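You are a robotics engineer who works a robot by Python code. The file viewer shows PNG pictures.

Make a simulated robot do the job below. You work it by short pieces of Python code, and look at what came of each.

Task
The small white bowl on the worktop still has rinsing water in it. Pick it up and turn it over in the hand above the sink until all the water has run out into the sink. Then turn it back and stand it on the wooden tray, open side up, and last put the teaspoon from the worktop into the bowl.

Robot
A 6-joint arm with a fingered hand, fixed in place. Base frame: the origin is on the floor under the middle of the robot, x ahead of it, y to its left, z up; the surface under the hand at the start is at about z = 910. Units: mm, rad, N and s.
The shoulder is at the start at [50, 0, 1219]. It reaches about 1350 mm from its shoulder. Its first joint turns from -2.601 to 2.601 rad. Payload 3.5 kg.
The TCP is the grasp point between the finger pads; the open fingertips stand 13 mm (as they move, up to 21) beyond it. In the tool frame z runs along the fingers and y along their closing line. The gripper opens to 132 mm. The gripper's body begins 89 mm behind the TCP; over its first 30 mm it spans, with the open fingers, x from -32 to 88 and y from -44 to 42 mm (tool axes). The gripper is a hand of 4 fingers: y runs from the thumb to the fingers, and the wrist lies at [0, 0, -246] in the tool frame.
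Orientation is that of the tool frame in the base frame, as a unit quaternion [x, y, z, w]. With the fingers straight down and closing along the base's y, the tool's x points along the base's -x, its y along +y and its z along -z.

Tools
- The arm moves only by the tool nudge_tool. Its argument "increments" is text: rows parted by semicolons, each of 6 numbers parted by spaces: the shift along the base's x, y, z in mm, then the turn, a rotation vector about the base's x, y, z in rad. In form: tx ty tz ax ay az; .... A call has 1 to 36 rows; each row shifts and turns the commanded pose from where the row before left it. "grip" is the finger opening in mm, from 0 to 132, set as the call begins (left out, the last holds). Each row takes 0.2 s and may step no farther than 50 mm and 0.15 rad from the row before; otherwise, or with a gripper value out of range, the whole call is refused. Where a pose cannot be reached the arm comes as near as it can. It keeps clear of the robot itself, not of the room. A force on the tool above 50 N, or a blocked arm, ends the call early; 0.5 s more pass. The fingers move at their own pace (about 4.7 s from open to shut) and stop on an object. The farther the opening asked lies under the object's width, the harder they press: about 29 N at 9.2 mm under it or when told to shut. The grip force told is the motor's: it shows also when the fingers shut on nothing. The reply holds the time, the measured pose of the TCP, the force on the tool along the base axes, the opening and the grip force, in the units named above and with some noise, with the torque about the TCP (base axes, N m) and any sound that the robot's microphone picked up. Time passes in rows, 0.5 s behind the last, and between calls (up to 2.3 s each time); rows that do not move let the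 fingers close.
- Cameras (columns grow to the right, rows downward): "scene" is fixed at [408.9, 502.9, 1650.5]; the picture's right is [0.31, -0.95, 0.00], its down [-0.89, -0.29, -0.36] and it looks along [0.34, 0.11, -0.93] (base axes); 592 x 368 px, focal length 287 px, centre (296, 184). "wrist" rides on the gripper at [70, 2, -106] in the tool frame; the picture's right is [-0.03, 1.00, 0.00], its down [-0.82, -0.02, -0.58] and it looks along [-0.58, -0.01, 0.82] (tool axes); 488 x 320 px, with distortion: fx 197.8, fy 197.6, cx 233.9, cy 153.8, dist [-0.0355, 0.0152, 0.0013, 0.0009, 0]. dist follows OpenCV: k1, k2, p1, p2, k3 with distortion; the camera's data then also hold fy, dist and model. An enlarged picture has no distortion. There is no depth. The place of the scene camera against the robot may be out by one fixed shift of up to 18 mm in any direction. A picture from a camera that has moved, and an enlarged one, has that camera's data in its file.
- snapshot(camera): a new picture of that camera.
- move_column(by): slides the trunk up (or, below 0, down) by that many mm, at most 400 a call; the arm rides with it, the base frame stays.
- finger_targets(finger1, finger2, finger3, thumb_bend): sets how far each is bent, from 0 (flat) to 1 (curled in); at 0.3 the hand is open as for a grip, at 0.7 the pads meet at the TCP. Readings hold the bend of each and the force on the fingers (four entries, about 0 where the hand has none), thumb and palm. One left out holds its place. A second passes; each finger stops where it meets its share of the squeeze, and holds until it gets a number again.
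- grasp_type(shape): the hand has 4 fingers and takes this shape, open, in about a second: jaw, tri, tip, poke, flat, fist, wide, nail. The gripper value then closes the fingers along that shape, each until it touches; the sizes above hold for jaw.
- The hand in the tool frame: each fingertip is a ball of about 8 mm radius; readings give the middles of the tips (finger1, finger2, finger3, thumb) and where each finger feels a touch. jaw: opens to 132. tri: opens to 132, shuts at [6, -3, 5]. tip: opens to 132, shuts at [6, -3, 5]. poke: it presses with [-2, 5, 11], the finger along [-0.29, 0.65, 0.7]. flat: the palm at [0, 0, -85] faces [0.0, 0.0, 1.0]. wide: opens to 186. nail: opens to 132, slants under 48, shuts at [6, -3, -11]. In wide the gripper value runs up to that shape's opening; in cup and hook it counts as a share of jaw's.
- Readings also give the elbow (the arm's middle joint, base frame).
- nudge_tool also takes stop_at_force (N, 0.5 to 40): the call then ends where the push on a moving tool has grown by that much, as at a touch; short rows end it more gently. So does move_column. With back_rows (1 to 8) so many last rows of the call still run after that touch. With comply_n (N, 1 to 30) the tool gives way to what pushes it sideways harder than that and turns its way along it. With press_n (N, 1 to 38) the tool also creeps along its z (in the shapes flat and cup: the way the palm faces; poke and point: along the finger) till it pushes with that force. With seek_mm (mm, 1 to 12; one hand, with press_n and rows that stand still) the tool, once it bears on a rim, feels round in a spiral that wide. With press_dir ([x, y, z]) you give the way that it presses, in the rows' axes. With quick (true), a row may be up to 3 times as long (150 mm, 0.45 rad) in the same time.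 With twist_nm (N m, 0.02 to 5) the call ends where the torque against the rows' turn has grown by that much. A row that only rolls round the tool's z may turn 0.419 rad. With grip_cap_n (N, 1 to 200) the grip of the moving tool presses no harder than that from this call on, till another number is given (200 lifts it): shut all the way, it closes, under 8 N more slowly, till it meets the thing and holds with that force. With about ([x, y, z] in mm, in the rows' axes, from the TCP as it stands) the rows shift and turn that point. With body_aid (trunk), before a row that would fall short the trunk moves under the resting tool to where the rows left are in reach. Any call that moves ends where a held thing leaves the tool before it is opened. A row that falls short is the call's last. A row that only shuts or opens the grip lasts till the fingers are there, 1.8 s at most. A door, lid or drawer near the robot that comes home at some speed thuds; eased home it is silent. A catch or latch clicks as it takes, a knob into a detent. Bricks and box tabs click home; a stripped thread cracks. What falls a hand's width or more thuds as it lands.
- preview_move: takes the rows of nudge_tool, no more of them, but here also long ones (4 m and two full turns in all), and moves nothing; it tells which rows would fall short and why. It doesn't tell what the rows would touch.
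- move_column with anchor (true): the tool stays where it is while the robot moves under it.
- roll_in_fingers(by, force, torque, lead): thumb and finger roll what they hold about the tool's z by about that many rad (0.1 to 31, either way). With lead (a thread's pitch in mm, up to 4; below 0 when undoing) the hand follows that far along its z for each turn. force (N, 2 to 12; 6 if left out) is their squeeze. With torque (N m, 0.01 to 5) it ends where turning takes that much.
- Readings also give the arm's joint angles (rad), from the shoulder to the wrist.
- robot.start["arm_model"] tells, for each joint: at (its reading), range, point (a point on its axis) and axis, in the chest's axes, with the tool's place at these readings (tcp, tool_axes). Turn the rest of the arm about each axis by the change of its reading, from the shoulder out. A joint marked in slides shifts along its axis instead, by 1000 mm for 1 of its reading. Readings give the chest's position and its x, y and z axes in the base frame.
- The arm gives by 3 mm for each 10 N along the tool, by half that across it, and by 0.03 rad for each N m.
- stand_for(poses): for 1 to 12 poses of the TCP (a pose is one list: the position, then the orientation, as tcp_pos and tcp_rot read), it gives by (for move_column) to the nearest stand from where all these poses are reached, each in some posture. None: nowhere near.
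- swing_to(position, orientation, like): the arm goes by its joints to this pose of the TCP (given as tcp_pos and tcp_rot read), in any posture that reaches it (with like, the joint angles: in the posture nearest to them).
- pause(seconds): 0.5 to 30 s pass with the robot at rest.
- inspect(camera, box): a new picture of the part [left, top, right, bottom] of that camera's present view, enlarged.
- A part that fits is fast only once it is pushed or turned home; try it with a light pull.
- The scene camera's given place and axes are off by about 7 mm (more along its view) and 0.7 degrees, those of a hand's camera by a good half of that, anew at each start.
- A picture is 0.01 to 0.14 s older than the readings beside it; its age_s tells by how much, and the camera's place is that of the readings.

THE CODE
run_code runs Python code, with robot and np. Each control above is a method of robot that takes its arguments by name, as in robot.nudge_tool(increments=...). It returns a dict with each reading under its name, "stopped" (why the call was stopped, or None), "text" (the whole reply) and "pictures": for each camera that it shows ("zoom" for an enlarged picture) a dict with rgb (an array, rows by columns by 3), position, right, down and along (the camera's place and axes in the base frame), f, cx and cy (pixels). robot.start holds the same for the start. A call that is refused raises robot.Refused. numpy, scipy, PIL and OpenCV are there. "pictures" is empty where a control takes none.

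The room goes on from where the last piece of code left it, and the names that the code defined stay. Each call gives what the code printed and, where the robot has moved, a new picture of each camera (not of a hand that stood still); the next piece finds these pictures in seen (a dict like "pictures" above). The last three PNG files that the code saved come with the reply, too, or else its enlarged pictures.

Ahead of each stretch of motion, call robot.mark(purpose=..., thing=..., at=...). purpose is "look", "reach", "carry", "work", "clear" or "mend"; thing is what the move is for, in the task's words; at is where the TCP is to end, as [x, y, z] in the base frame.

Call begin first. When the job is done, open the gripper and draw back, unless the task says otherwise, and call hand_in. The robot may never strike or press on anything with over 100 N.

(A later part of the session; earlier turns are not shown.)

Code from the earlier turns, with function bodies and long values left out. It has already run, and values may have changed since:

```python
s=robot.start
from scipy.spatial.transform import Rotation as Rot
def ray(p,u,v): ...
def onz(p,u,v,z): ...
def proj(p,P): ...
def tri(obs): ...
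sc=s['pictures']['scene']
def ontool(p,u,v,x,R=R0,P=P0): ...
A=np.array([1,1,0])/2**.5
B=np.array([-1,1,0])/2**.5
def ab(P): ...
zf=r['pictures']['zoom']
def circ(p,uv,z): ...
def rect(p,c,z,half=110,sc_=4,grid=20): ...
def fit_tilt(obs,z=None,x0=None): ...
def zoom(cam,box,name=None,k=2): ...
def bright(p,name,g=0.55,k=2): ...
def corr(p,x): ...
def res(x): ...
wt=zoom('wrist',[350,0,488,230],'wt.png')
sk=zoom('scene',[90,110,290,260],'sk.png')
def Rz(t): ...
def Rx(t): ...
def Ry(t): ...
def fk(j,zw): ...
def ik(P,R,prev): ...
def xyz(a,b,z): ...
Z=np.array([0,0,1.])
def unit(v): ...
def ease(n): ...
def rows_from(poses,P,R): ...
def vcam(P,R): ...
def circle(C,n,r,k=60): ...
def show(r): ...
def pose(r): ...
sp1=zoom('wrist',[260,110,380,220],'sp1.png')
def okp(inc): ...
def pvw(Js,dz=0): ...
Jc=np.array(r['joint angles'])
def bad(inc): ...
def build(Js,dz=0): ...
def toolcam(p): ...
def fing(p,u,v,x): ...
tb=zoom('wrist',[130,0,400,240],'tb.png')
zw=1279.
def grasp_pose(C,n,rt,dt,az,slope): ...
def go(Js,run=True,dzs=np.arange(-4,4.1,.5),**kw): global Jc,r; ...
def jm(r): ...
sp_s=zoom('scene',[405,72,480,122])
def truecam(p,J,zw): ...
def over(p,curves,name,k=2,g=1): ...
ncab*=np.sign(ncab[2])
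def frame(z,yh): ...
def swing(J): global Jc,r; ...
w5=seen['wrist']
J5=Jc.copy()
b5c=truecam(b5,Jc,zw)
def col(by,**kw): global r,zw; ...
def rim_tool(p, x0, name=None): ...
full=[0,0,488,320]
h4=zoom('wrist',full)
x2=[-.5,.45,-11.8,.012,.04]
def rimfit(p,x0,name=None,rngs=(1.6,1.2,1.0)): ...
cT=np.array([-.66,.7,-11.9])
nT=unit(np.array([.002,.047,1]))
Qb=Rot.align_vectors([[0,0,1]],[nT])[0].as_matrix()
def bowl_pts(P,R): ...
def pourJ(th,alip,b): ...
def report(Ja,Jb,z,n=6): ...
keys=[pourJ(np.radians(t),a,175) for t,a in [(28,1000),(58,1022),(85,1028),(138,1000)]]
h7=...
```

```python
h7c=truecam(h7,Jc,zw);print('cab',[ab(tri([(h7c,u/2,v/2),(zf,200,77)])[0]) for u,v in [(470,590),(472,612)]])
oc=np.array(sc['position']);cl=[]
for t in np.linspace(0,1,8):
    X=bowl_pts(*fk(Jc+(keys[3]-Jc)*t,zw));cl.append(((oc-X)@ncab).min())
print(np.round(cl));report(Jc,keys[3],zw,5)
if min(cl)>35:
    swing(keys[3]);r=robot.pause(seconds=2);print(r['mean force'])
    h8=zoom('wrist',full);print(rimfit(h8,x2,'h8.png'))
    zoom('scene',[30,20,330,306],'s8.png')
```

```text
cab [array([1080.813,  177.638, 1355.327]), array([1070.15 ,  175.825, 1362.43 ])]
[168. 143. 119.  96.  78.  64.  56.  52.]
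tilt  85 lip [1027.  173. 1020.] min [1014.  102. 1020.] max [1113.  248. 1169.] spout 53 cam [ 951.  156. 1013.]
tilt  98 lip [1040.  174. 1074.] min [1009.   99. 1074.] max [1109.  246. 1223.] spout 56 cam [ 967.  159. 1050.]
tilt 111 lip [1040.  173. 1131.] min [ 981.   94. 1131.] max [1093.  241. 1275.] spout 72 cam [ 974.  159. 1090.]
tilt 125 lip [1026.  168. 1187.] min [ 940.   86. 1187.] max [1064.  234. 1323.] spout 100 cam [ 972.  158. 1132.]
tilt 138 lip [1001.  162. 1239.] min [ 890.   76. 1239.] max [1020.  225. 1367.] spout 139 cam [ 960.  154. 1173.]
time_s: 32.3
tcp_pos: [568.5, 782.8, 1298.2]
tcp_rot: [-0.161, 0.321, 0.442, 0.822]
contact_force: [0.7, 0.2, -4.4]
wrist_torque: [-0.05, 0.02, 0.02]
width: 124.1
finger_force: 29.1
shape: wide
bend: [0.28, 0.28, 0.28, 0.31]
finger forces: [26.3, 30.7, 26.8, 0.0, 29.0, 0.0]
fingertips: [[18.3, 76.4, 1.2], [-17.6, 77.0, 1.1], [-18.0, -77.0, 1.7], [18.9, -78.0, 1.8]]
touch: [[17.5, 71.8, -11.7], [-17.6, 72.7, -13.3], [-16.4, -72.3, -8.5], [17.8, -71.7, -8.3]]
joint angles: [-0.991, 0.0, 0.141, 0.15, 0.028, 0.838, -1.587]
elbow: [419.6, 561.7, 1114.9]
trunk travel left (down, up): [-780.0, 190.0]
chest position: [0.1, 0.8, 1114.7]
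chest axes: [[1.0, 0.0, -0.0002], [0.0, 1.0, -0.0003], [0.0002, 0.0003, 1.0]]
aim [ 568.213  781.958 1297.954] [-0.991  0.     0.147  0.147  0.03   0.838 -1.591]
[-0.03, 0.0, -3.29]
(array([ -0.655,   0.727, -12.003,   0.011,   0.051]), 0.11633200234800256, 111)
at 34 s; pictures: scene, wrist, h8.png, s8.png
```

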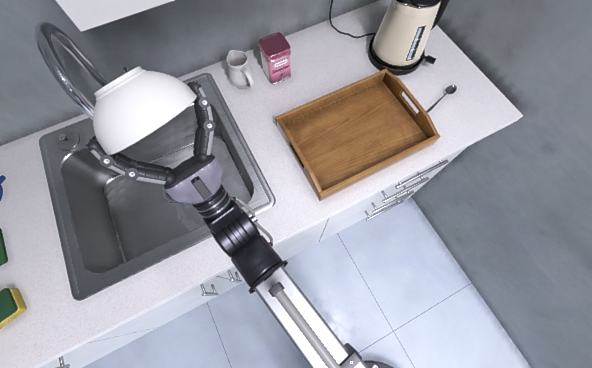

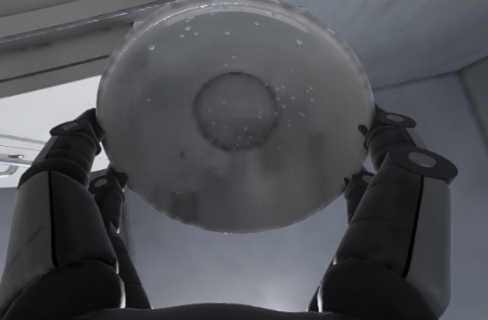

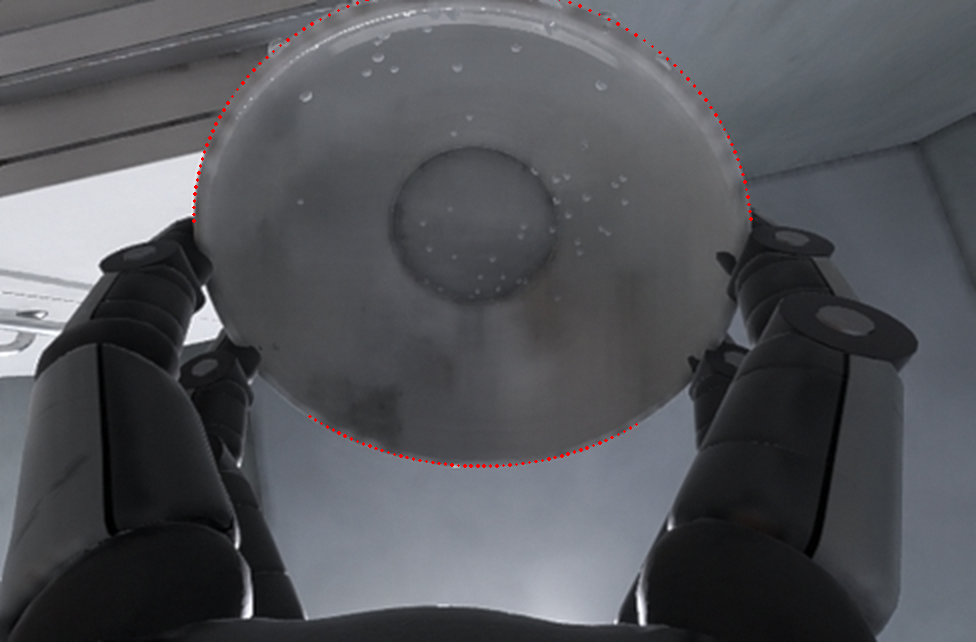

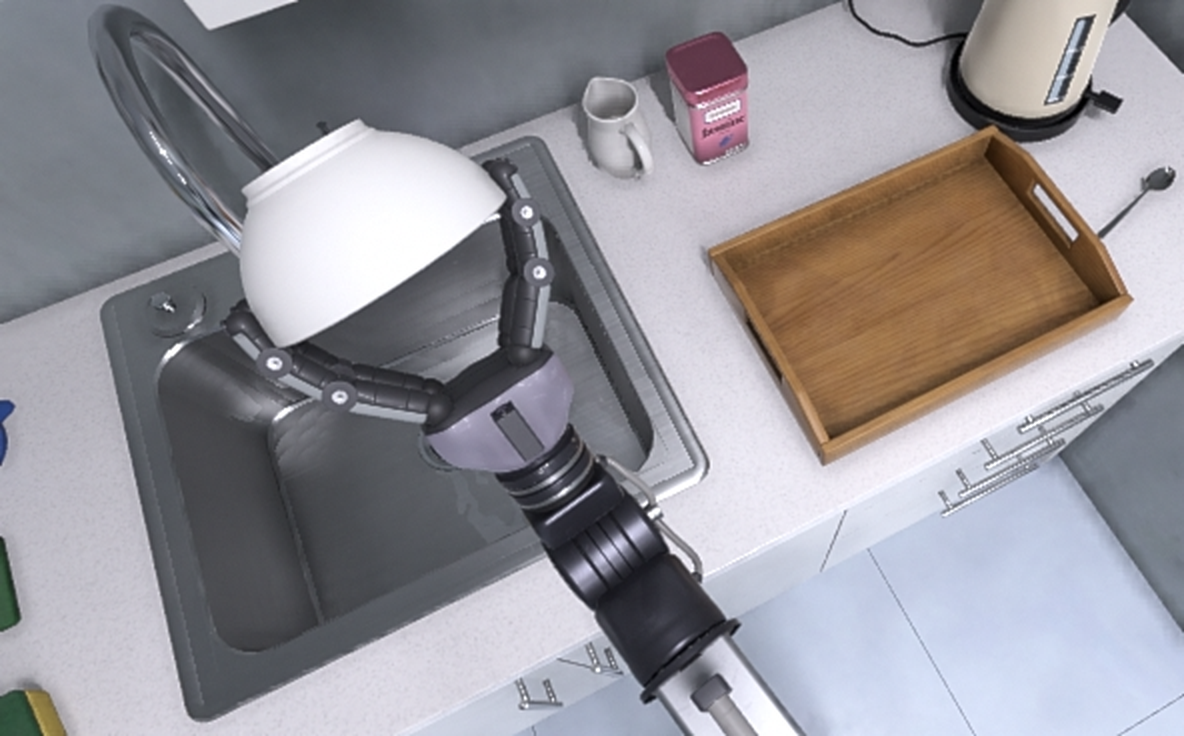

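```python
sb=zoom('scene',[75,55,235,195]);P,R=fk(Jc,zw)
over(sb,[bowl_pts(P,R),np.array(r['fingertips'])@R.T+P],'sb.png')
cT=np.array([-.68,.75,-12.1]);nT=unit(np.array([.009,.05,1]));Qb=Rot.align_vectors([[0,0,1]],[nT])[0].as_matrix()
Jb=keys[3].copy();Jb[5]=np.radians(60)-np.pi/2;Jb[2]=Jb[3]=.15
report(Jc,Jb,zw,6)
Rp=frame(-Z,unit(B+.27*A))@Qb;Pp=xyz(960,-285,992)-Rp@cT;Jp,Wp=ik(Pp,Rp,np.array([0,0,0,0,0,-1.57,-1.57]));print(Jp,ab(Wp))
report(Jb,Jp,1298,11)
```

```text
tilt 137 lip [ 998.  161. 1239.] min [ 887.   76. 1239.] max [1018.  224. 1367.] spout 142 cam [ 958.  154. 1173.]
tilt 122 lip [1025.  169. 1178.] min [ 943.   87. 1177.] max [1065.  234. 1315.] spout 98 cam [ 968.  157. 1125.]
tilt 106 lip [1034.  173. 1112.] min [ 986.   95. 1111.] max [1093.  242. 1258.] spout 71 cam [ 966.  158. 1076.]
tilt  91 lip [1026.  173. 1046.] min [1006.   99. 1046.] max [1103.  246. 1196.] spout 59 cam [ 951.  157. 1030.]
tilt  75 lip [1000.  169.  985.] min [992. 100. 983.] max [1099.  247. 1130.] spout 77 cam [924. 152. 991.]
tilt  60 lip [960. 163. 934.] min [955.  97. 925.] max [1077.  244. 1063.] spout 119 cam [889. 146. 960.]
[-0.533  0.     0.238  0.238 -0.05  -1.562 -1.559] [ 960.164 -273.707 1225.93 ]
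tilt  60 lip [ 960.  163. 1117.] min [ 955.   97. 1108.] max [1077.  244. 1246.] spout 82 cam [ 889.  146. 1143.]
tilt  54 lip [ 966.  119. 1100.] min [ 963.   52. 1087.] max [1088.  200. 1221.] spout 109 cam [ 897.  106. 1134.]
tilt  48 lip [ 969.   75. 1086.] min [ 967.    6. 1067.] max [1095.  155. 1198.] spout 130 cam [ 903.   65. 1127.]
tilt  42 lip [ 968.   30. 1074.] min [ 967.  -40. 1047.] max [1098.  109. 1175.] spout 164 cam [ 906.   25. 1122.]
tilt  36 lip [ 963.  -15. 1065.] min [ 963.  -87. 1030.] max [1098.   62. 1153.] spout 205 cam [ 907.  -17. 1119.]
tilt  30 lip [ 956.  -59. 1058.] min [ 956. -134. 1016.] max [1095.   15. 1133.] spout 251 cam [ 906.  -58. 1118.]
tilt  24 lip [ 947. -102. 1054.] min [ 946. -181. 1004.] max [1089.  -31. 1115.] spout 300 cam [ 903.  -99. 1118.]
tilt  18 lip [ 934. -145. 1052.] min [ 934. -227.  996.] max [1079.  -77. 1099.] spout 347 cam [ 898. -139. 1121.]
tilt  12 lip [ 920. -186. 1053.] min [ 919. -273.  992.] max [1067. -123. 1085.] spout 395 cam [ 891. -179. 1126.]
tilt   6 lip [ 905. -226. 1057.] min [ 903. -317.  990.] max [1052. -167. 1073.] spout 443 cam [ 883. -219. 1132.]
code35:22: RuntimeWarning: invalid value encountered in arccos
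  print('tilt %3.0f'%np.degrees(np.arccos(-(R@nT)[2])),'lip',ab(P+R@(cT+[75,0,0])).round(),'min',Xa.min(0).round(),'max',Xa.max(0).round(),'spout %.0f'%dsp,'cam',ab(P+R@[88,0,-89]).round())
tilt nan lip [ 888. -265. 1063.] min [ 885. -360.  992.] max [1035. -210. 1064.] spout 490 cam [ 875. -259. 1140.]
at 34 s; pictures: sb.png
```

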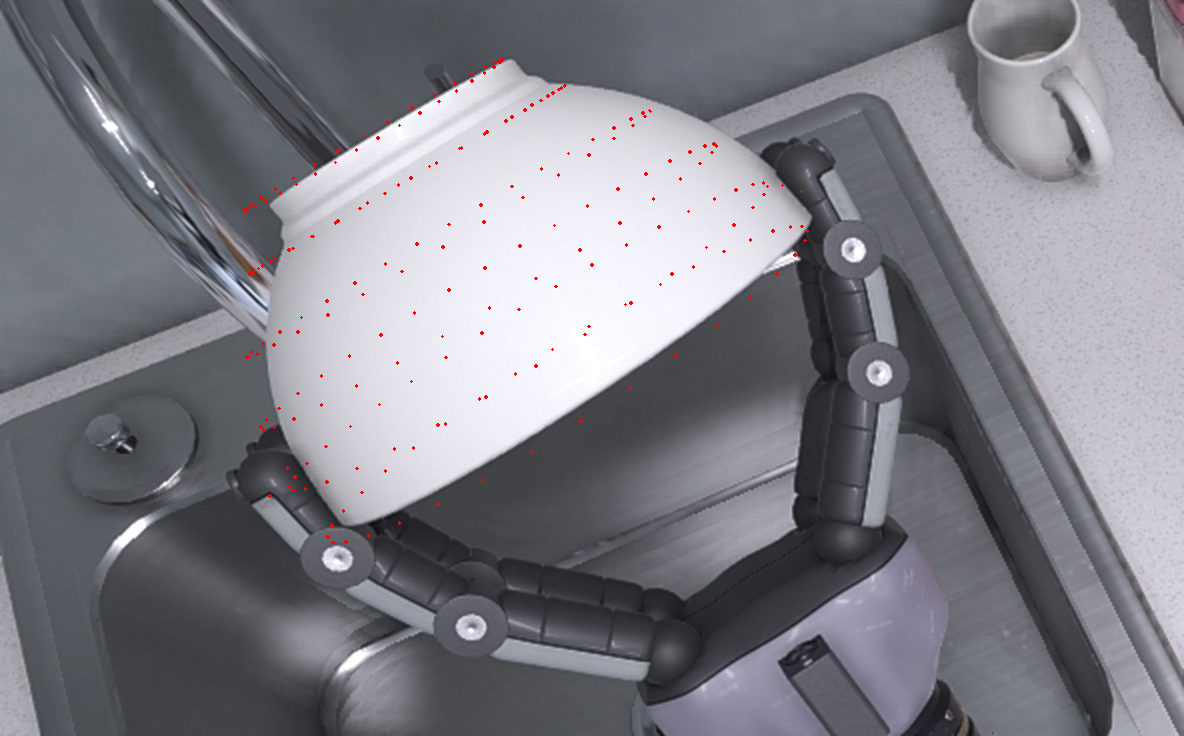

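```python
robot.mark(purpose='work',thing='small white bowl',at=[round(float(v)) for v in fk(Jb,zw)[0]])
swing(Jb);h9=zoom('wrist',full);x9=rimfit(h9,x2,'h9.png');print(x9)
robot.mark(purpose='carry',thing='small white bowl',at=[round(float(v)) for v in fk(Jp,1222)[0]])
if abs(x9[0][2]+12)<1.5 and col(1297-zw):
    swing(Jp);h10=zoom('wrist',full);print(rimfit(h10,x2,'h10.png'))
```

```text
time_s: 37.1
tcp_pos: [590.5, 832.8, 992.2]
tcp_rot: [-0.414, 0.761, 0.245, 0.435]
contact_force: [0.4, -1.0, -2.4]
wrist_torque: [-0.06, 0.04, -0.03]
width: 124.1
finger_force: 29.3
shape: wide
bend: [0.28, 0.28, 0.28, 0.31]
finger forces: [26.1, 31.6, 26.6, 0.1, 29.9, 0.0]
fingertips: [[18.3, 76.4, 1.2], [-17.6, 77.0, 1.1], [-18.0, -77.0, 1.7], [18.9, -78.0, 1.8]]
touch: [[17.3, 72.0, -12.2], [-17.2, 73.7, -14.6], [-16.1, -72.3, -7.8], [17.5, -71.4, -8.3]]
joint angles: [-0.991, 0.0, 0.147, 0.154, 0.037, -0.527, -1.599]
elbow: [421.8, 569.8, 1114.6]
trunk travel left (down, up): [-780.0, 190.0]
chest position: [0.1, 0.8, 1115.3]
chest axes: [[1.0, 0.0, -0.0002], [0.0, 1.0, -0.0003], [0.0002, 0.0003, 1.0]]
aim [590.769 833.205 991.905] [-0.991  0.     0.15   0.15   0.03  -0.524 -1.591]
(array([ -0.67 ,   0.747, -12.218,   0.007,   0.049]), 0.08673246062033257, 108)
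time_s: 39.7
tcp_pos: [590.9, 833.4, 1174.0]
tcp_rot: [-0.415, 0.761, 0.246, 0.434]
contact_force: [0.2, -0.9, -3.0]
wrist_torque: [-0.02, 0.03, -0.01]
width: 124.1
finger_force: 29.3
shape: wide
bend: [0.28, 0.28, 0.28, 0.31]
finger forces: [25.9, 32.3, 26.8, 0.0, 30.0, 0.0]
fingertips: [[18.3, 76.4, 1.2], [-17.6, 77.0, 1.1], [-18.0, -77.0, 1.7], [18.9, -78.0, 1.8]]
touch: [[16.9, 71.9, -11.9], [-18.0, 72.9, -13.8], [-16.4, -72.4, -8.2], [18.1, -72.5, -7.7]]
joint angles: [-0.991, 0.0, 0.147, 0.154, 0.038, -0.525, -1.599]
elbow: [423.4, 569.1, 1295.0]
trunk travel left (down, up): [-962.0, 8.0]
chest position: [0.2, 0.4, 1298.6]
chest axes: [[1.0, 0.0, -0.0002], [0.0, 1.0, -0.0002], [0.0002, 0.0002, 1.0]]
time_s: 42.8
tcp_pos: [880.6, 475.8, 1051.1]
tcp_rot: [-0.257, 0.966, -0.021, 0.013]
contact_force: [-0.3, -0.2, -2.9]
wrist_torque: [0.02, 0.0, 0.0]
width: 124.0
finger_force: 28.9
shape: wide
bend: [0.28, 0.28, 0.28, 0.32]
finger forces: [25.8, 32.4, 26.6, 0.1, 30.5, 0.1]
fingertips: [[18.3, 76.4, 1.2], [-17.6, 77.0, 1.1], [-18.0, -77.0, 1.7], [18.9, -78.0, 1.8]]
touch: [[16.7, 71.8, -13.2], [-17.8, 72.9, -14.6], [-17.4, -72.2, -8.1], [17.8, -72.5, -8.0]]
joint angles: [-0.532, 0.0, 0.234, 0.241, -0.049, -1.557, -1.557]
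elbow: [786.6, 430.8, 1298.8]
trunk travel left (down, up): [-962.0, 8.0]
chest position: [-0.4, -0.1, 1296.0]
chest axes: [[1.0, 0.0, -0.0003], [0.0, 1.0, -0.0001], [0.0003, 0.0001, 1.0]]
aim [ 880.527  475.839 1051.017] [-0.533  0.     0.238  0.238 -0.05  -1.562 -1.559]
(array([ -0.642,   1.346, -11.532,   0.005,   0.023]), 0.16046213824690625, 104)
at 43 s; pictures: scene, wrist, h9.png, h10.png
```

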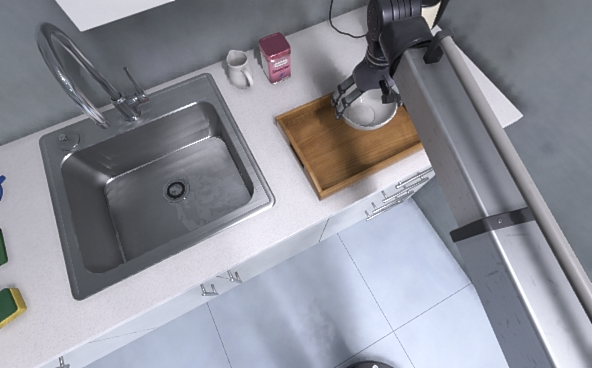

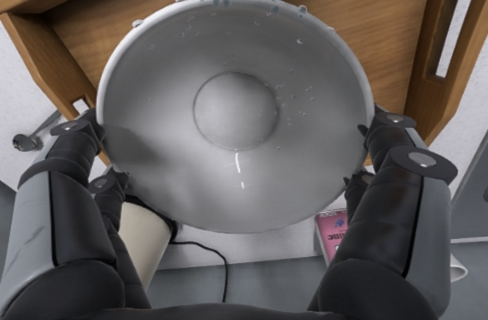

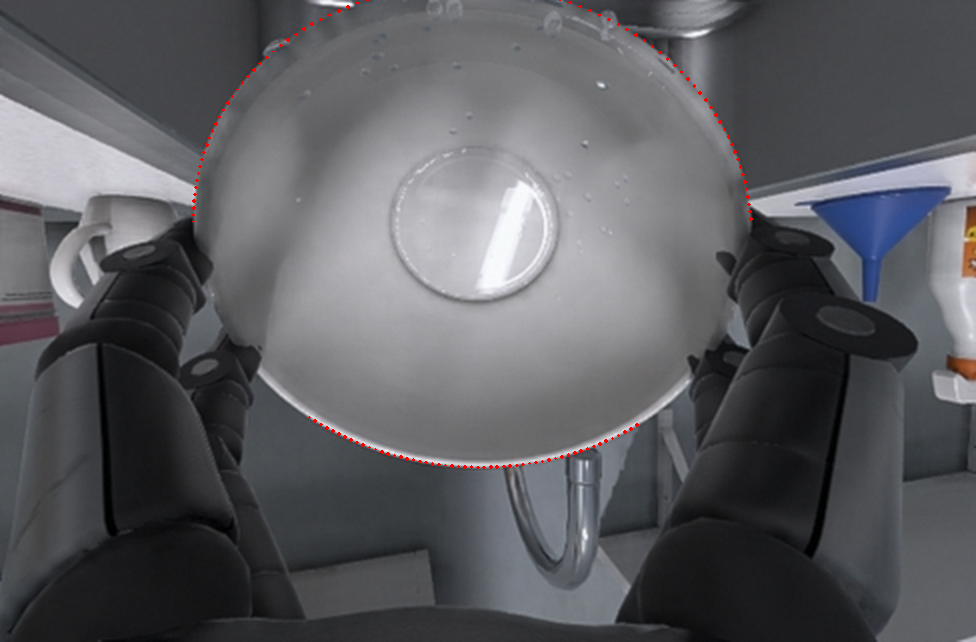

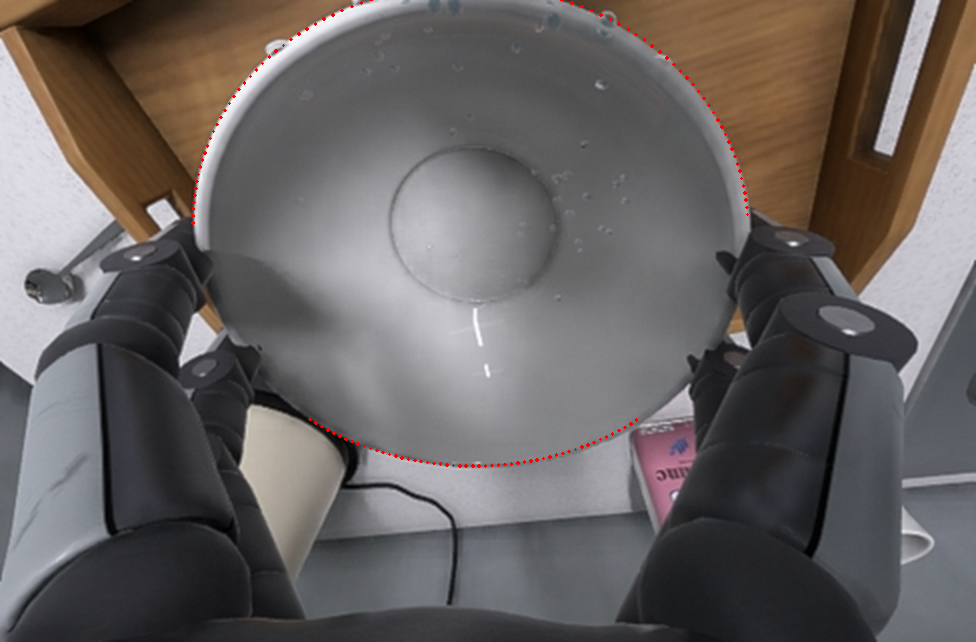

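```python
J10=Jc.copy();sp10=truecam(zoom('wrist',[0,95,90,165]),Jc,zw)
col(-84,stop_at_force=4)
h11=zoom('wrist',full);print(rimfit(h11,x2,'h11.png'))
```

```text
time_s: 48.0
tcp_pos: [881.1, 475.9, 974.5]
tcp_rot: [-0.257, 0.966, -0.021, 0.013]
contact_force: [-0.6, -1.0, -3.0]
wrist_torque: [0.04, 0.01, 0.03]
width: 123.9
finger_force: 29.0
shape: wide
bend: [0.28, 0.28, 0.28, 0.32]
finger forces: [25.3, 33.2, 26.3, 0.0, 30.6, 0.0]
fingertips: [[18.3, 76.4, 1.2], [-17.6, 77.0, 1.1], [-18.0, -77.0, 1.7], [18.9, -78.0, 1.8]]
touch: [[17.0, 72.2, -13.5], [-17.7, 73.1, -13.9], [-16.9, -71.9, -8.0], [18.2, -72.1, -7.8]]
joint angles: [-0.534, 0.0, 0.234, 0.241, -0.049, -1.559, -1.557]
elbow: [786.1, 433.4, 1220.0]
trunk travel left (down, up): [-887.0, 83.0]
chest position: [0.2, 0.0, 1221.2]
chest axes: [[1.0, 0.0, 0.0002], [0.0, 1.0, 0.0], [-0.0002, 0.0, 1.0]]
stopped: the force on the tool changed by as much as was asked; the commanded pose is now the measured one
(array([ -0.769,   0.683, -12.05 ,   0.005,   0.052]), 0.04337453447256934, 118)
at 48 s; pictures: scene, wrist, h11.png
```

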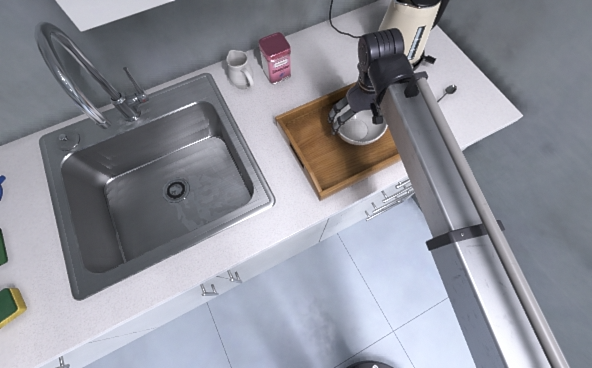

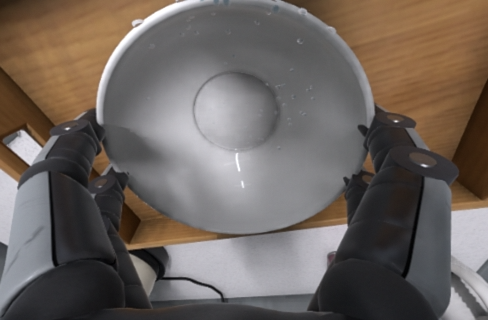

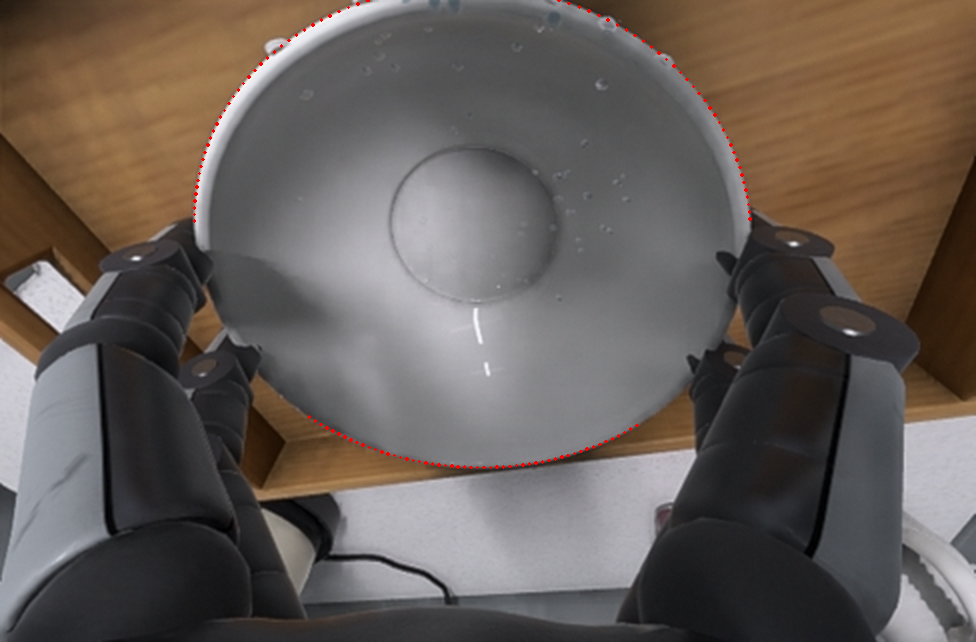

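```python
zw=1221.
robot.mark(purpose='clear',thing='small white bowl',at=[881,476,1025])
r=robot.nudge_tool(increments='0 0 0 0 0 0',grip=176);print(r['text']);Jc=jm(r)
h12=zoom('wrist',full);x12=rimfit(h12,[-.7,.7,-11.3,.005,.05],'h12.png',rngs=(2.5,1.6,1.));print(x12)
P,R=fk(Jc,zw);Cbowl=P+R@x12[0][:3];print('bowl',Cbowl,ab(Cbowl),R@unit(np.r_[x12[0][3:],1]))
Jst=np.array(s['arm_model']['at'])
sp1c=truecam(sp1,Jst,1279);tbc=truecam(tb,np.array([-0.405,0,0.211,0.26,-0.11,-1.508,-1.581]),1279);wtc=truecam(wt,Jst,1219)
for p,nm in ((sp10,'sp10.png'),(sp_s,'sps.png')):bright(p,nm,g=1)
```

```text
time_s: 50.0
tcp_pos: [881.3, 476.0, 974.4]
tcp_rot: [-0.257, 0.966, -0.021, 0.014]
contact_force: [-0.4, -0.2, -0.3]
mean force: [0.2, -0.14, -0.8]
wrist_torque: [0.0, -0.04, -0.01]
width: 175.2
finger_force: 0.1
shape: wide
bend: [0.09, 0.08, 0.08, 0.0]
finger forces: [0.0, 0.1, 0.0, 0.1, 0.0, 0.0]
fingertips: [[17.9, 95.5, -9.0], [-18.0, 97.2, -9.3], [-17.5, -95.6, -9.1], [18.5, -95.9, -10.1]]
joint angles: [-0.532, 0.0, 0.234, 0.241, -0.049, -1.557, -1.557]
elbow: [786.1, 433.4, 1220.0]
joints allow a turn about the tool's z of: [4.538, -1.396]
trunk travel left (down, up): [-887.0, 83.0]
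chest position: [0.4, 0.0, 1221.3]
chest axes: [[1.0, 0.0, 0.0], [0.0, 1.0, 0.0], [0.0, 0.0, 1.0]]
(array([ -1.228,   0.09 , -11.145,   0.016,   0.043]), 0.06403773437476445, 120)
bowl [882.673 476.838 986.163] [ 961.32  -286.968  986.163] [ 0.001 -0.006 -1.   ]
at 50 s; pictures: scene, wrist, h12.png, sp10.png, sps.png
```

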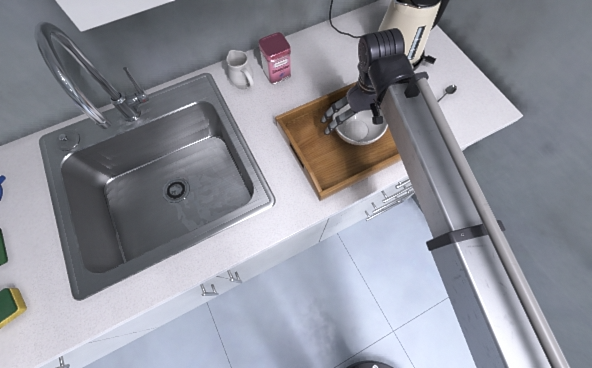

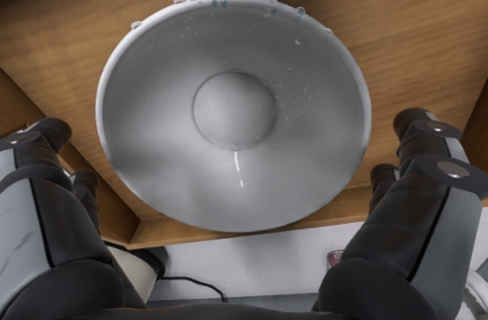

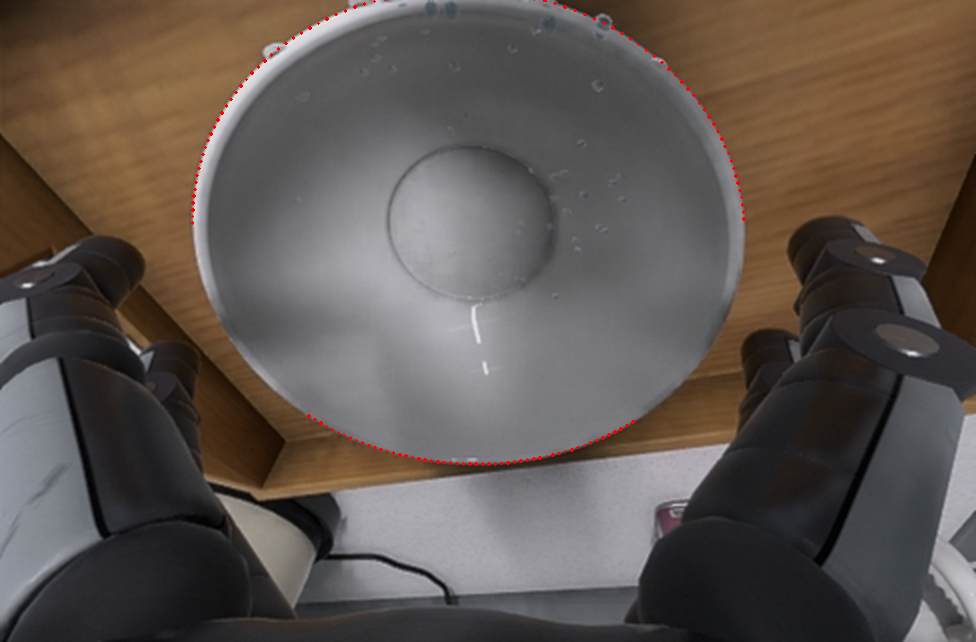

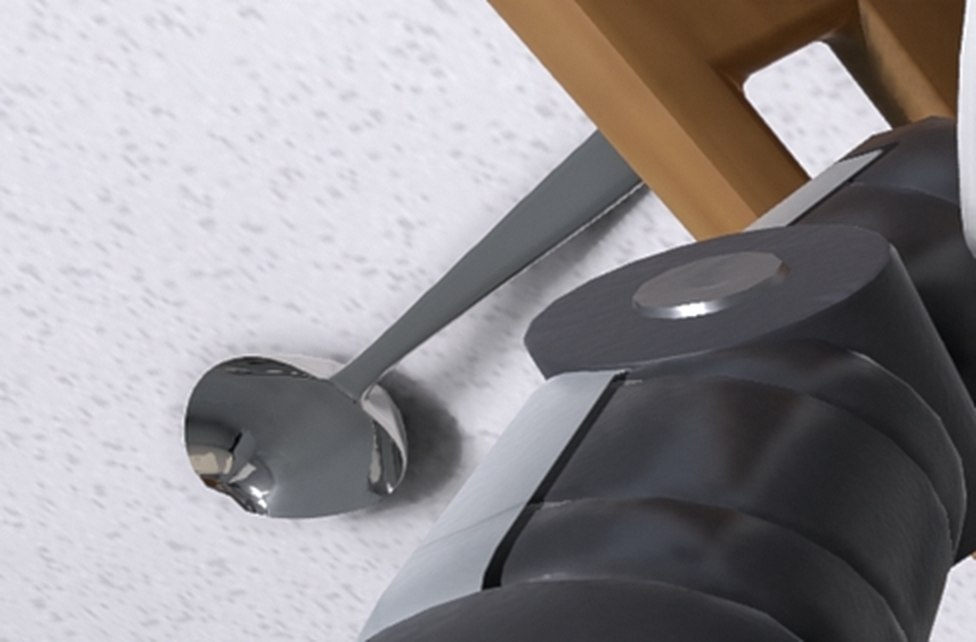

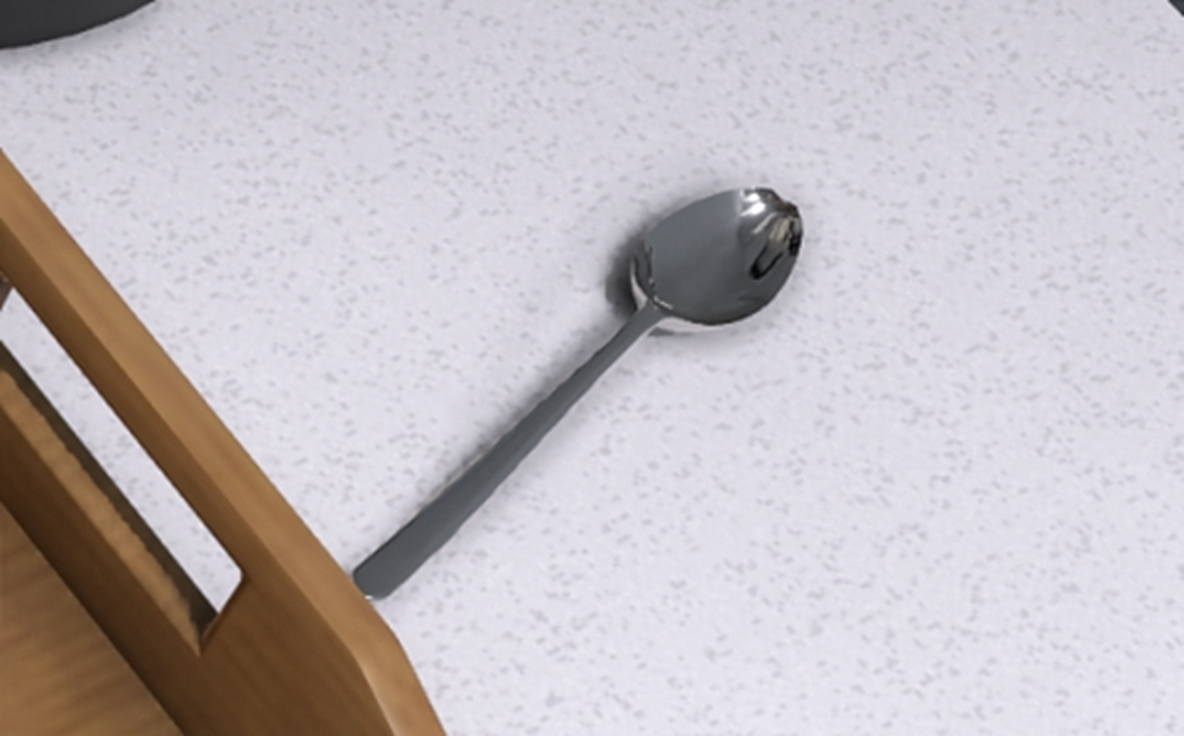

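```python
S={}
for nme,l in [('tip',[(sp1c,279,538),(sp10,226,497)]),('tip3',[(sp1c,279,538),(sp10,226,497),(sp_s,787,201)]),
              ('neck',[(sp1c,390,436),(sp10,347,388),(wtc,497,608)]),('neck3',[(sp1c,390,436),(sp10,347,388),(sp_s,657,308)]),
              ('end',[(sp1c,646,140),(tbc,247,290)]),('end3',[(sp1c,646,140),(tbc,247,290),(sp_s,361,594)])]:
    X,e=tri([(p,u/2,v/2) for p,u,v in l]);S[nme]=X;print(nme,X,ab(X),np.round(e,1))
d=S['tip']-S['end'];print(np.linalg.norm(d),np.degrees(np.arctan2(d[1],d[0])))
dh=unit(np.r_[d[:2],0]);nh=np.cross(Z,dh)
def onv(p,u,v):
    o,dd=ray(p,u,v);X=o+dd*((S['neck']-o)@nh)/(dd@nh);return round(float((X-S['neck'])@dh),1),round(float(X[2]),1)
print([onv(sp1c,u/2,v/2) for u,v in [(279,538),(390,436),(406,420),(440,375),(480,325),(520,272),(560,222),(600,178),(625,155),(646,140)]])
for a_,b_ in [((633,318),(647,334)),((560,385),(577,403)),((480,458),(502,482)),((400,532),(426,560))]:
    p1,p2=onz(sp_s,a_[0]/2,a_[1]/2,922),onz(sp_s,b_[0]/2,b_[1]/2,922);print(((p1+p2)/2-S['neck'])@dh,(p1-p2)@nh)
```

```text
tip [1138.129  220.555  920.012] [ 960.735 -648.822  920.012] [0.5 0.5]
tip3 [1138.566  219.055  921.28 ] [ 959.983 -650.192  921.28 ] [1.6 2.3 3.6]
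neck [1097.595  243.99   921.969] [ 948.643 -603.59   921.969] [0.3 0.1 0.2]
neck3 [1098.44   242.504  923.708] [ 948.191 -605.238  923.708] [1.9 2.5 4.2]
end [1016.102  289.045  912.76 ] [ 922.878 -514.106  912.76 ] [0.5 0.5]
end3 [1015.068  287.477  917.004] [ 921.039 -514.485  917.004] [1.  3.  3.2]
140.12160053253126 -29.304142276740464
[(47.5, 920.0), (0.2, 922.2), (-6.2, 922.2), (-20.5, 919.3), (-36.5, 916.8), (-52.1, 913.6), (-66.8, 911.3), (-80.0, 910.5), (-87.4, 911.1), (-92.7, 912.6)]
2.6187454265200643 4.471067386755439
-22.346321170029018 5.170766829520805
-49.47502587531187 6.746049776817009
-76.2645154293991 7.854678847872443
at 50 s; pictures: none, as the robot has not moved
```

```python
Gs=S['neck']-11*dh;Rs=frame(-Z,nh);Ps=np.r_[Gs[:2],919.5]-Rs@[6,-3,-11];Jsp,Ws=ik(Ps,Rs,Jc);print(Jsp,Ws,Ps)
col(1270-zw)
robot.mark(purpose='reach',thing='teaspoon',at=[round(float(v)) for v in Ps])
r=robot.grasp_type(shape='nail');print(r['text']);Jc=jm(r)
go([Jc+(Jsp-Jc)*t*.62 for t in ease(7)],dzs=np.arange(-3,3.1,.25),grip=20)
```

```text
[-0.234  0.     0.297  0.297  0.    -1.571 -0.825] [1094.703  249.053 1154.8  ] [1094.703  249.053  908.5  ]
time_s: 51.2
tcp_pos: [882.3, 477.6, 1022.7]
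tcp_rot: [-0.257, 0.966, -0.021, 0.014]
contact_force: [-0.2, -0.1, 0.4]
wrist_torque: [-0.02, -0.01, -0.03]
width: 175.2
finger_force: 0.0
shape: wide
bend: [0.09, 0.08, 0.08, 0.0]
finger forces: [0.0, 0.0, 0.1, 0.0, 0.0, 0.0]
fingertips: [[17.9, 95.5, -9.0], [-18.0, 97.2, -9.3], [-17.5, -95.6, -9.1], [18.5, -95.9, -10.1]]
joint angles: [-0.532, 0.0, 0.234, 0.241, -0.049, -1.557, -1.557]
elbow: [785.1, 434.1, 1269.4]
trunk travel left (down, up): [-936.0, 34.0]
chest position: [0.5, 0.3, 1269.2]
chest axes: [[1.0, 0.0, -0.0001], [0.0, 1.0, -0.0001], [0.0001, 0.0001, 1.0]]
time_s: 52.1
tcp_pos: [882.2, 477.4, 1022.9]
tcp_rot: [-0.257, 0.966, -0.021, 0.014]
contact_force: [0.3, -0.3, -0.7]
wrist_torque: [0.01, 0.0, 0.01]
width: 131.7
finger_force: 0.1
shape: nail
bend: [0.29, 0.29, 0.29, 0.18]
finger forces: [0.1, 0.0, 0.0, 0.0, 0.1, 0.1]
fingertips: [[17.3, 75.3, 5.5], [-17.3, 75.2, 5.0], [-17.2, -75.1, 4.8], [19.1, -74.5, 5.6]]
joint angles: [-0.532, 0.0, 0.234, 0.241, -0.049, -1.557, -1.557]
elbow: [785.1, 434.1, 1269.4]
trunk travel left (down, up): [-936.0, 34.0]
chest position: [0.4, 0.2, 1269.2]
chest axes: [[1.0, 0.0, 0.0], [0.0, 1.0, 0.0], [0.0, 0.0, 1.0]]
good dz [-1.0, -0.75, -0.5, -0.25, 0.0, 0.25, 0.5, 0.75, 1.0, 1.25, 1.5, 1.75] (np.float64(32.9743036755035), np.float64(0.10990615443081057))
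time_s: 54.0
tcp_pos: [1019.0, 346.7, 1025.5]
tcp_rot: [0.061, 0.998, -0.006, 0.007]
contact_force: [0.5, -0.5, 0.6]
wrist_torque: [-0.02, 0.04, 0.0]
width: 28.5
finger_force: 0.1
shape: nail
bend: [0.69, 0.69, 0.68, 0.49]
finger forces: [0.1, 0.1, 0.0, 0.1, 0.0, 0.1]
fingertips: [[18.8, 18.9, -11.1], [-17.9, 19.2, -10.9], [-18.4, -18.6, -11.6], [18.5, -24.5, -11.1]]
joint angles: [-0.347, 0.0, 0.271, 0.278, -0.017, -1.562, -1.101]
elbow: [921.3, 315.5, 1272.3]
joints allow a turn about the tool's z of: [0.0, 0.0]
trunk travel left (down, up): [-936.0, 34.0]
chest position: [0.4, 0.3, 1269.7]
chest axes: [[1.0, -0.0001, 0.0], [0.0001, 1.0, -0.0001], [0.0, 0.0001, 1.0]]
aim [1020.134  346.238 1023.746] [-0.347  0.     0.274  0.274 -0.019 -1.566 -1.103]
at 54 s; pictures: scene, wrist
```

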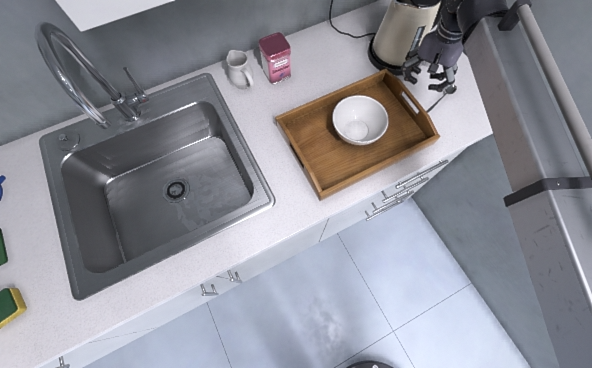

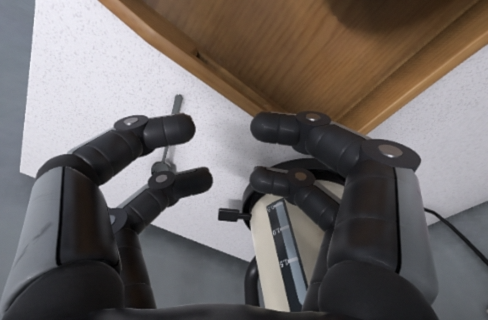

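```python
Jc=jm(r);n1=zoom('wrist',[120,80,340,215]);n1c=truecam(n1,Jc,zw)
over(n1c,[np.array([S['tip'],S['neck'],S['end']])],'n1.png',g=.6)
n2=zoom('scene',[395,45,475,120]);bright(n2,'n2.png',g=.6)
print(fing(seen['wrist'],312,117,28.3),fing(seen['wrist'],301,176,-7.7))
```

```text
[ 28.3    38.293 -20.498] [ -7.7    39.487 -20.131]
at 54 s; pictures: n1.png, n2.png
```

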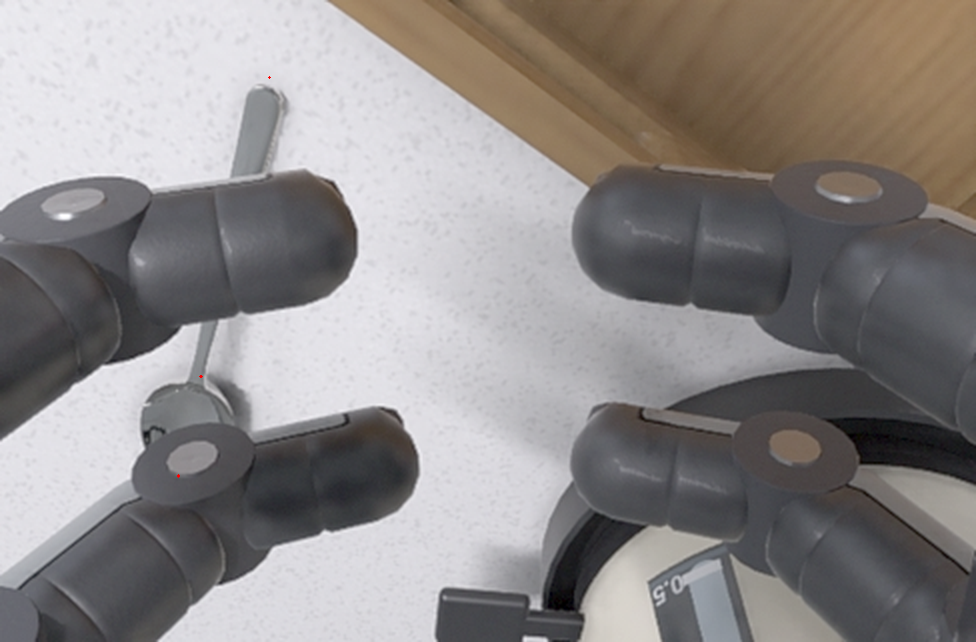

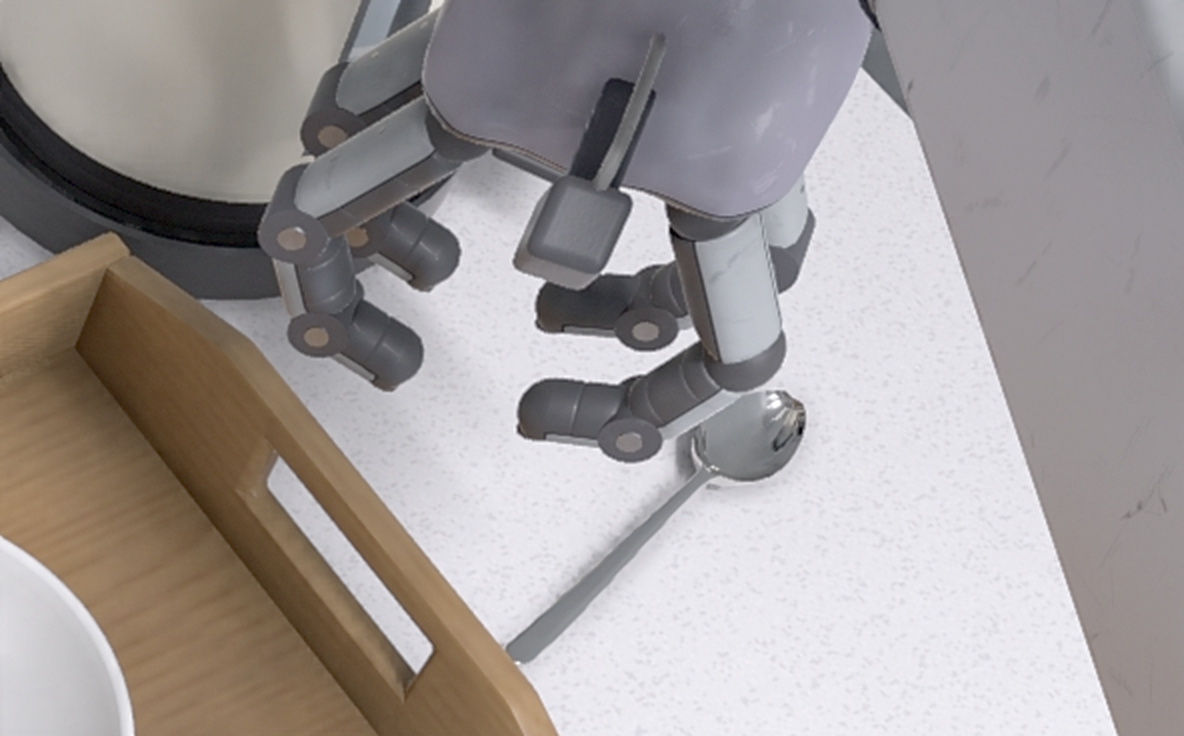

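```python
nk=onz(n1c,196/2,383/2,922);en=onz(n1c,267/2,86/2,912.8);print(nk,en)
nk=(nk+S['neck'])/2;en=(en+S['end'])/2;dh=unit(np.r_[(nk-en)[:2],0]);nh=np.cross(Z,dh)
Gs=nk-25.5*dh;Rs=frame(-Z,nh);Ps=np.r_[Gs[:2],909];Jsp,Ws=ik(Ps,Rs,Jc)
robot.mark(purpose='reach',thing='teaspoon',at=[round(float(v)) for v in Ps])
swing(Jsp)
n3=zoom('wrist',[140,50,340,190]);n3c=truecam(n3,Jc,zw);over(n3c,[np.array([nk,en,nk+47.5*dh])],'n3.png',g=.7)
```

```text
[1099.737  241.577  922.   ] [1018.04  287.75  912.8 ]
time_s: 55.1
tcp_pos: [1076.5, 254.1, 1024.7]
tcp_rot: [0.255, 0.967, 0.0, -0.004]
contact_force: [0.1, 0.3, -0.6]
wrist_torque: [-0.01, -0.01, -0.03]
width: 20.1
finger_force: 0.1
shape: nail
bend: [0.7, 0.7, 0.7, 0.54]
finger forces: [0.1, 0.0, 0.0, 0.0, 0.0, 0.0]
fingertips: [[17.6, 18.3, -10.6], [-17.3, 18.3, -10.7], [-18.0, -18.3, -11.1], [18.7, -17.9, -10.3]]
joint angles: [-0.243, 0.0, 0.286, 0.293, 0.005, -1.576, -0.815]
elbow: [981.2, 227.0, 1270.2]
trunk travel left (down, up): [-936.0, 34.0]
chest position: [0.4, 0.0, 1269.7]
chest axes: [[1.0, 0.0002, 0.0], [-0.0002, 1.0, 0.0002], [0.0, -0.0002, 1.0]]
aim [1076.408  255.226 1023.7  ] [-0.244  0.     0.289  0.289  0.    -1.571 -0.817]
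at 55 s; pictures: scene, wrist, n3.png
```

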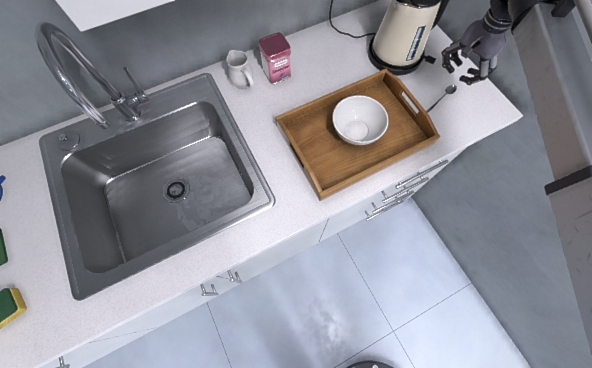

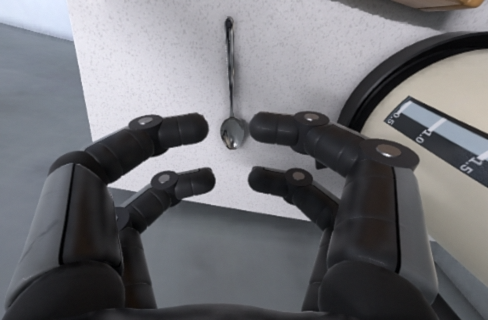

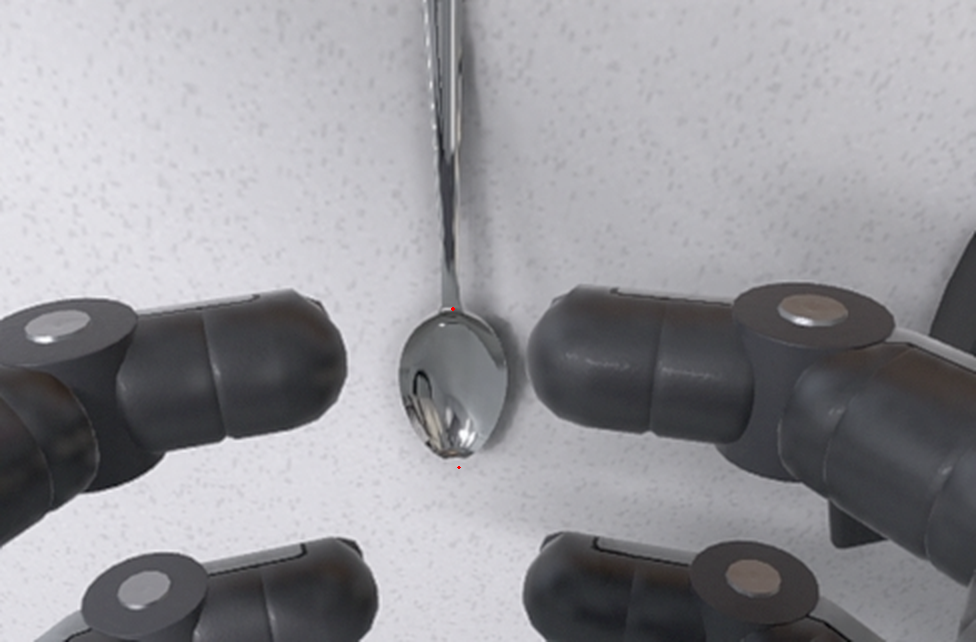

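```python
col(-121,stop_at_force=3);Jc=jm(r)
n4=zoom('wrist',[130,70,350,240]);n4c=truecam(n4,Jc,zw);over(n4c,[np.array([nk,en,nk+45*dh])],'n4.png',g=.7)
n5=zoom('scene',[410,60,490,120]);bright(n5,'n5.png',g=.6)
```

```text
time_s: 62.8
tcp_pos: [1076.6, 255.2, 907.5]
tcp_rot: [0.252, 0.968, 0.0, -0.002]
contact_force: [0.1, 0.5, 0.5]
wrist_torque: [0.0, -0.01, -0.03]
width: 20.3
finger_force: 0.1
shape: nail
bend: [0.7, 0.7, 0.7, 0.54]
finger forces: [0.1, 0.3, 0.0, 0.0, 0.2, 0.0]
fingertips: [[17.6, 18.3, -10.6], [-17.3, 18.3, -10.7], [-18.0, -18.3, -11.1], [18.6, -17.4, -10.6]]
touch: [-, [-19.0, 17.5, -2.6], -, -]
joint angles: [-0.243, 0.0, 0.286, 0.291, 0.002, -1.574, -0.819]
elbow: [979.0, 230.8, 1149.5]
trunk travel left (down, up): [-818.0, 152.0]
chest position: [-1.2, -1.0, 1152.8]
chest axes: [[1.0, 0.0, 0.0002], [0.0, 1.0, 0.0001], [-0.0002, -0.0001, 1.0]]
stopped: the force on the tool changed by as much as was asked; the commanded pose is now the measured one
at 63 s; pictures: scene, wrist, n4.png, n5.png
```

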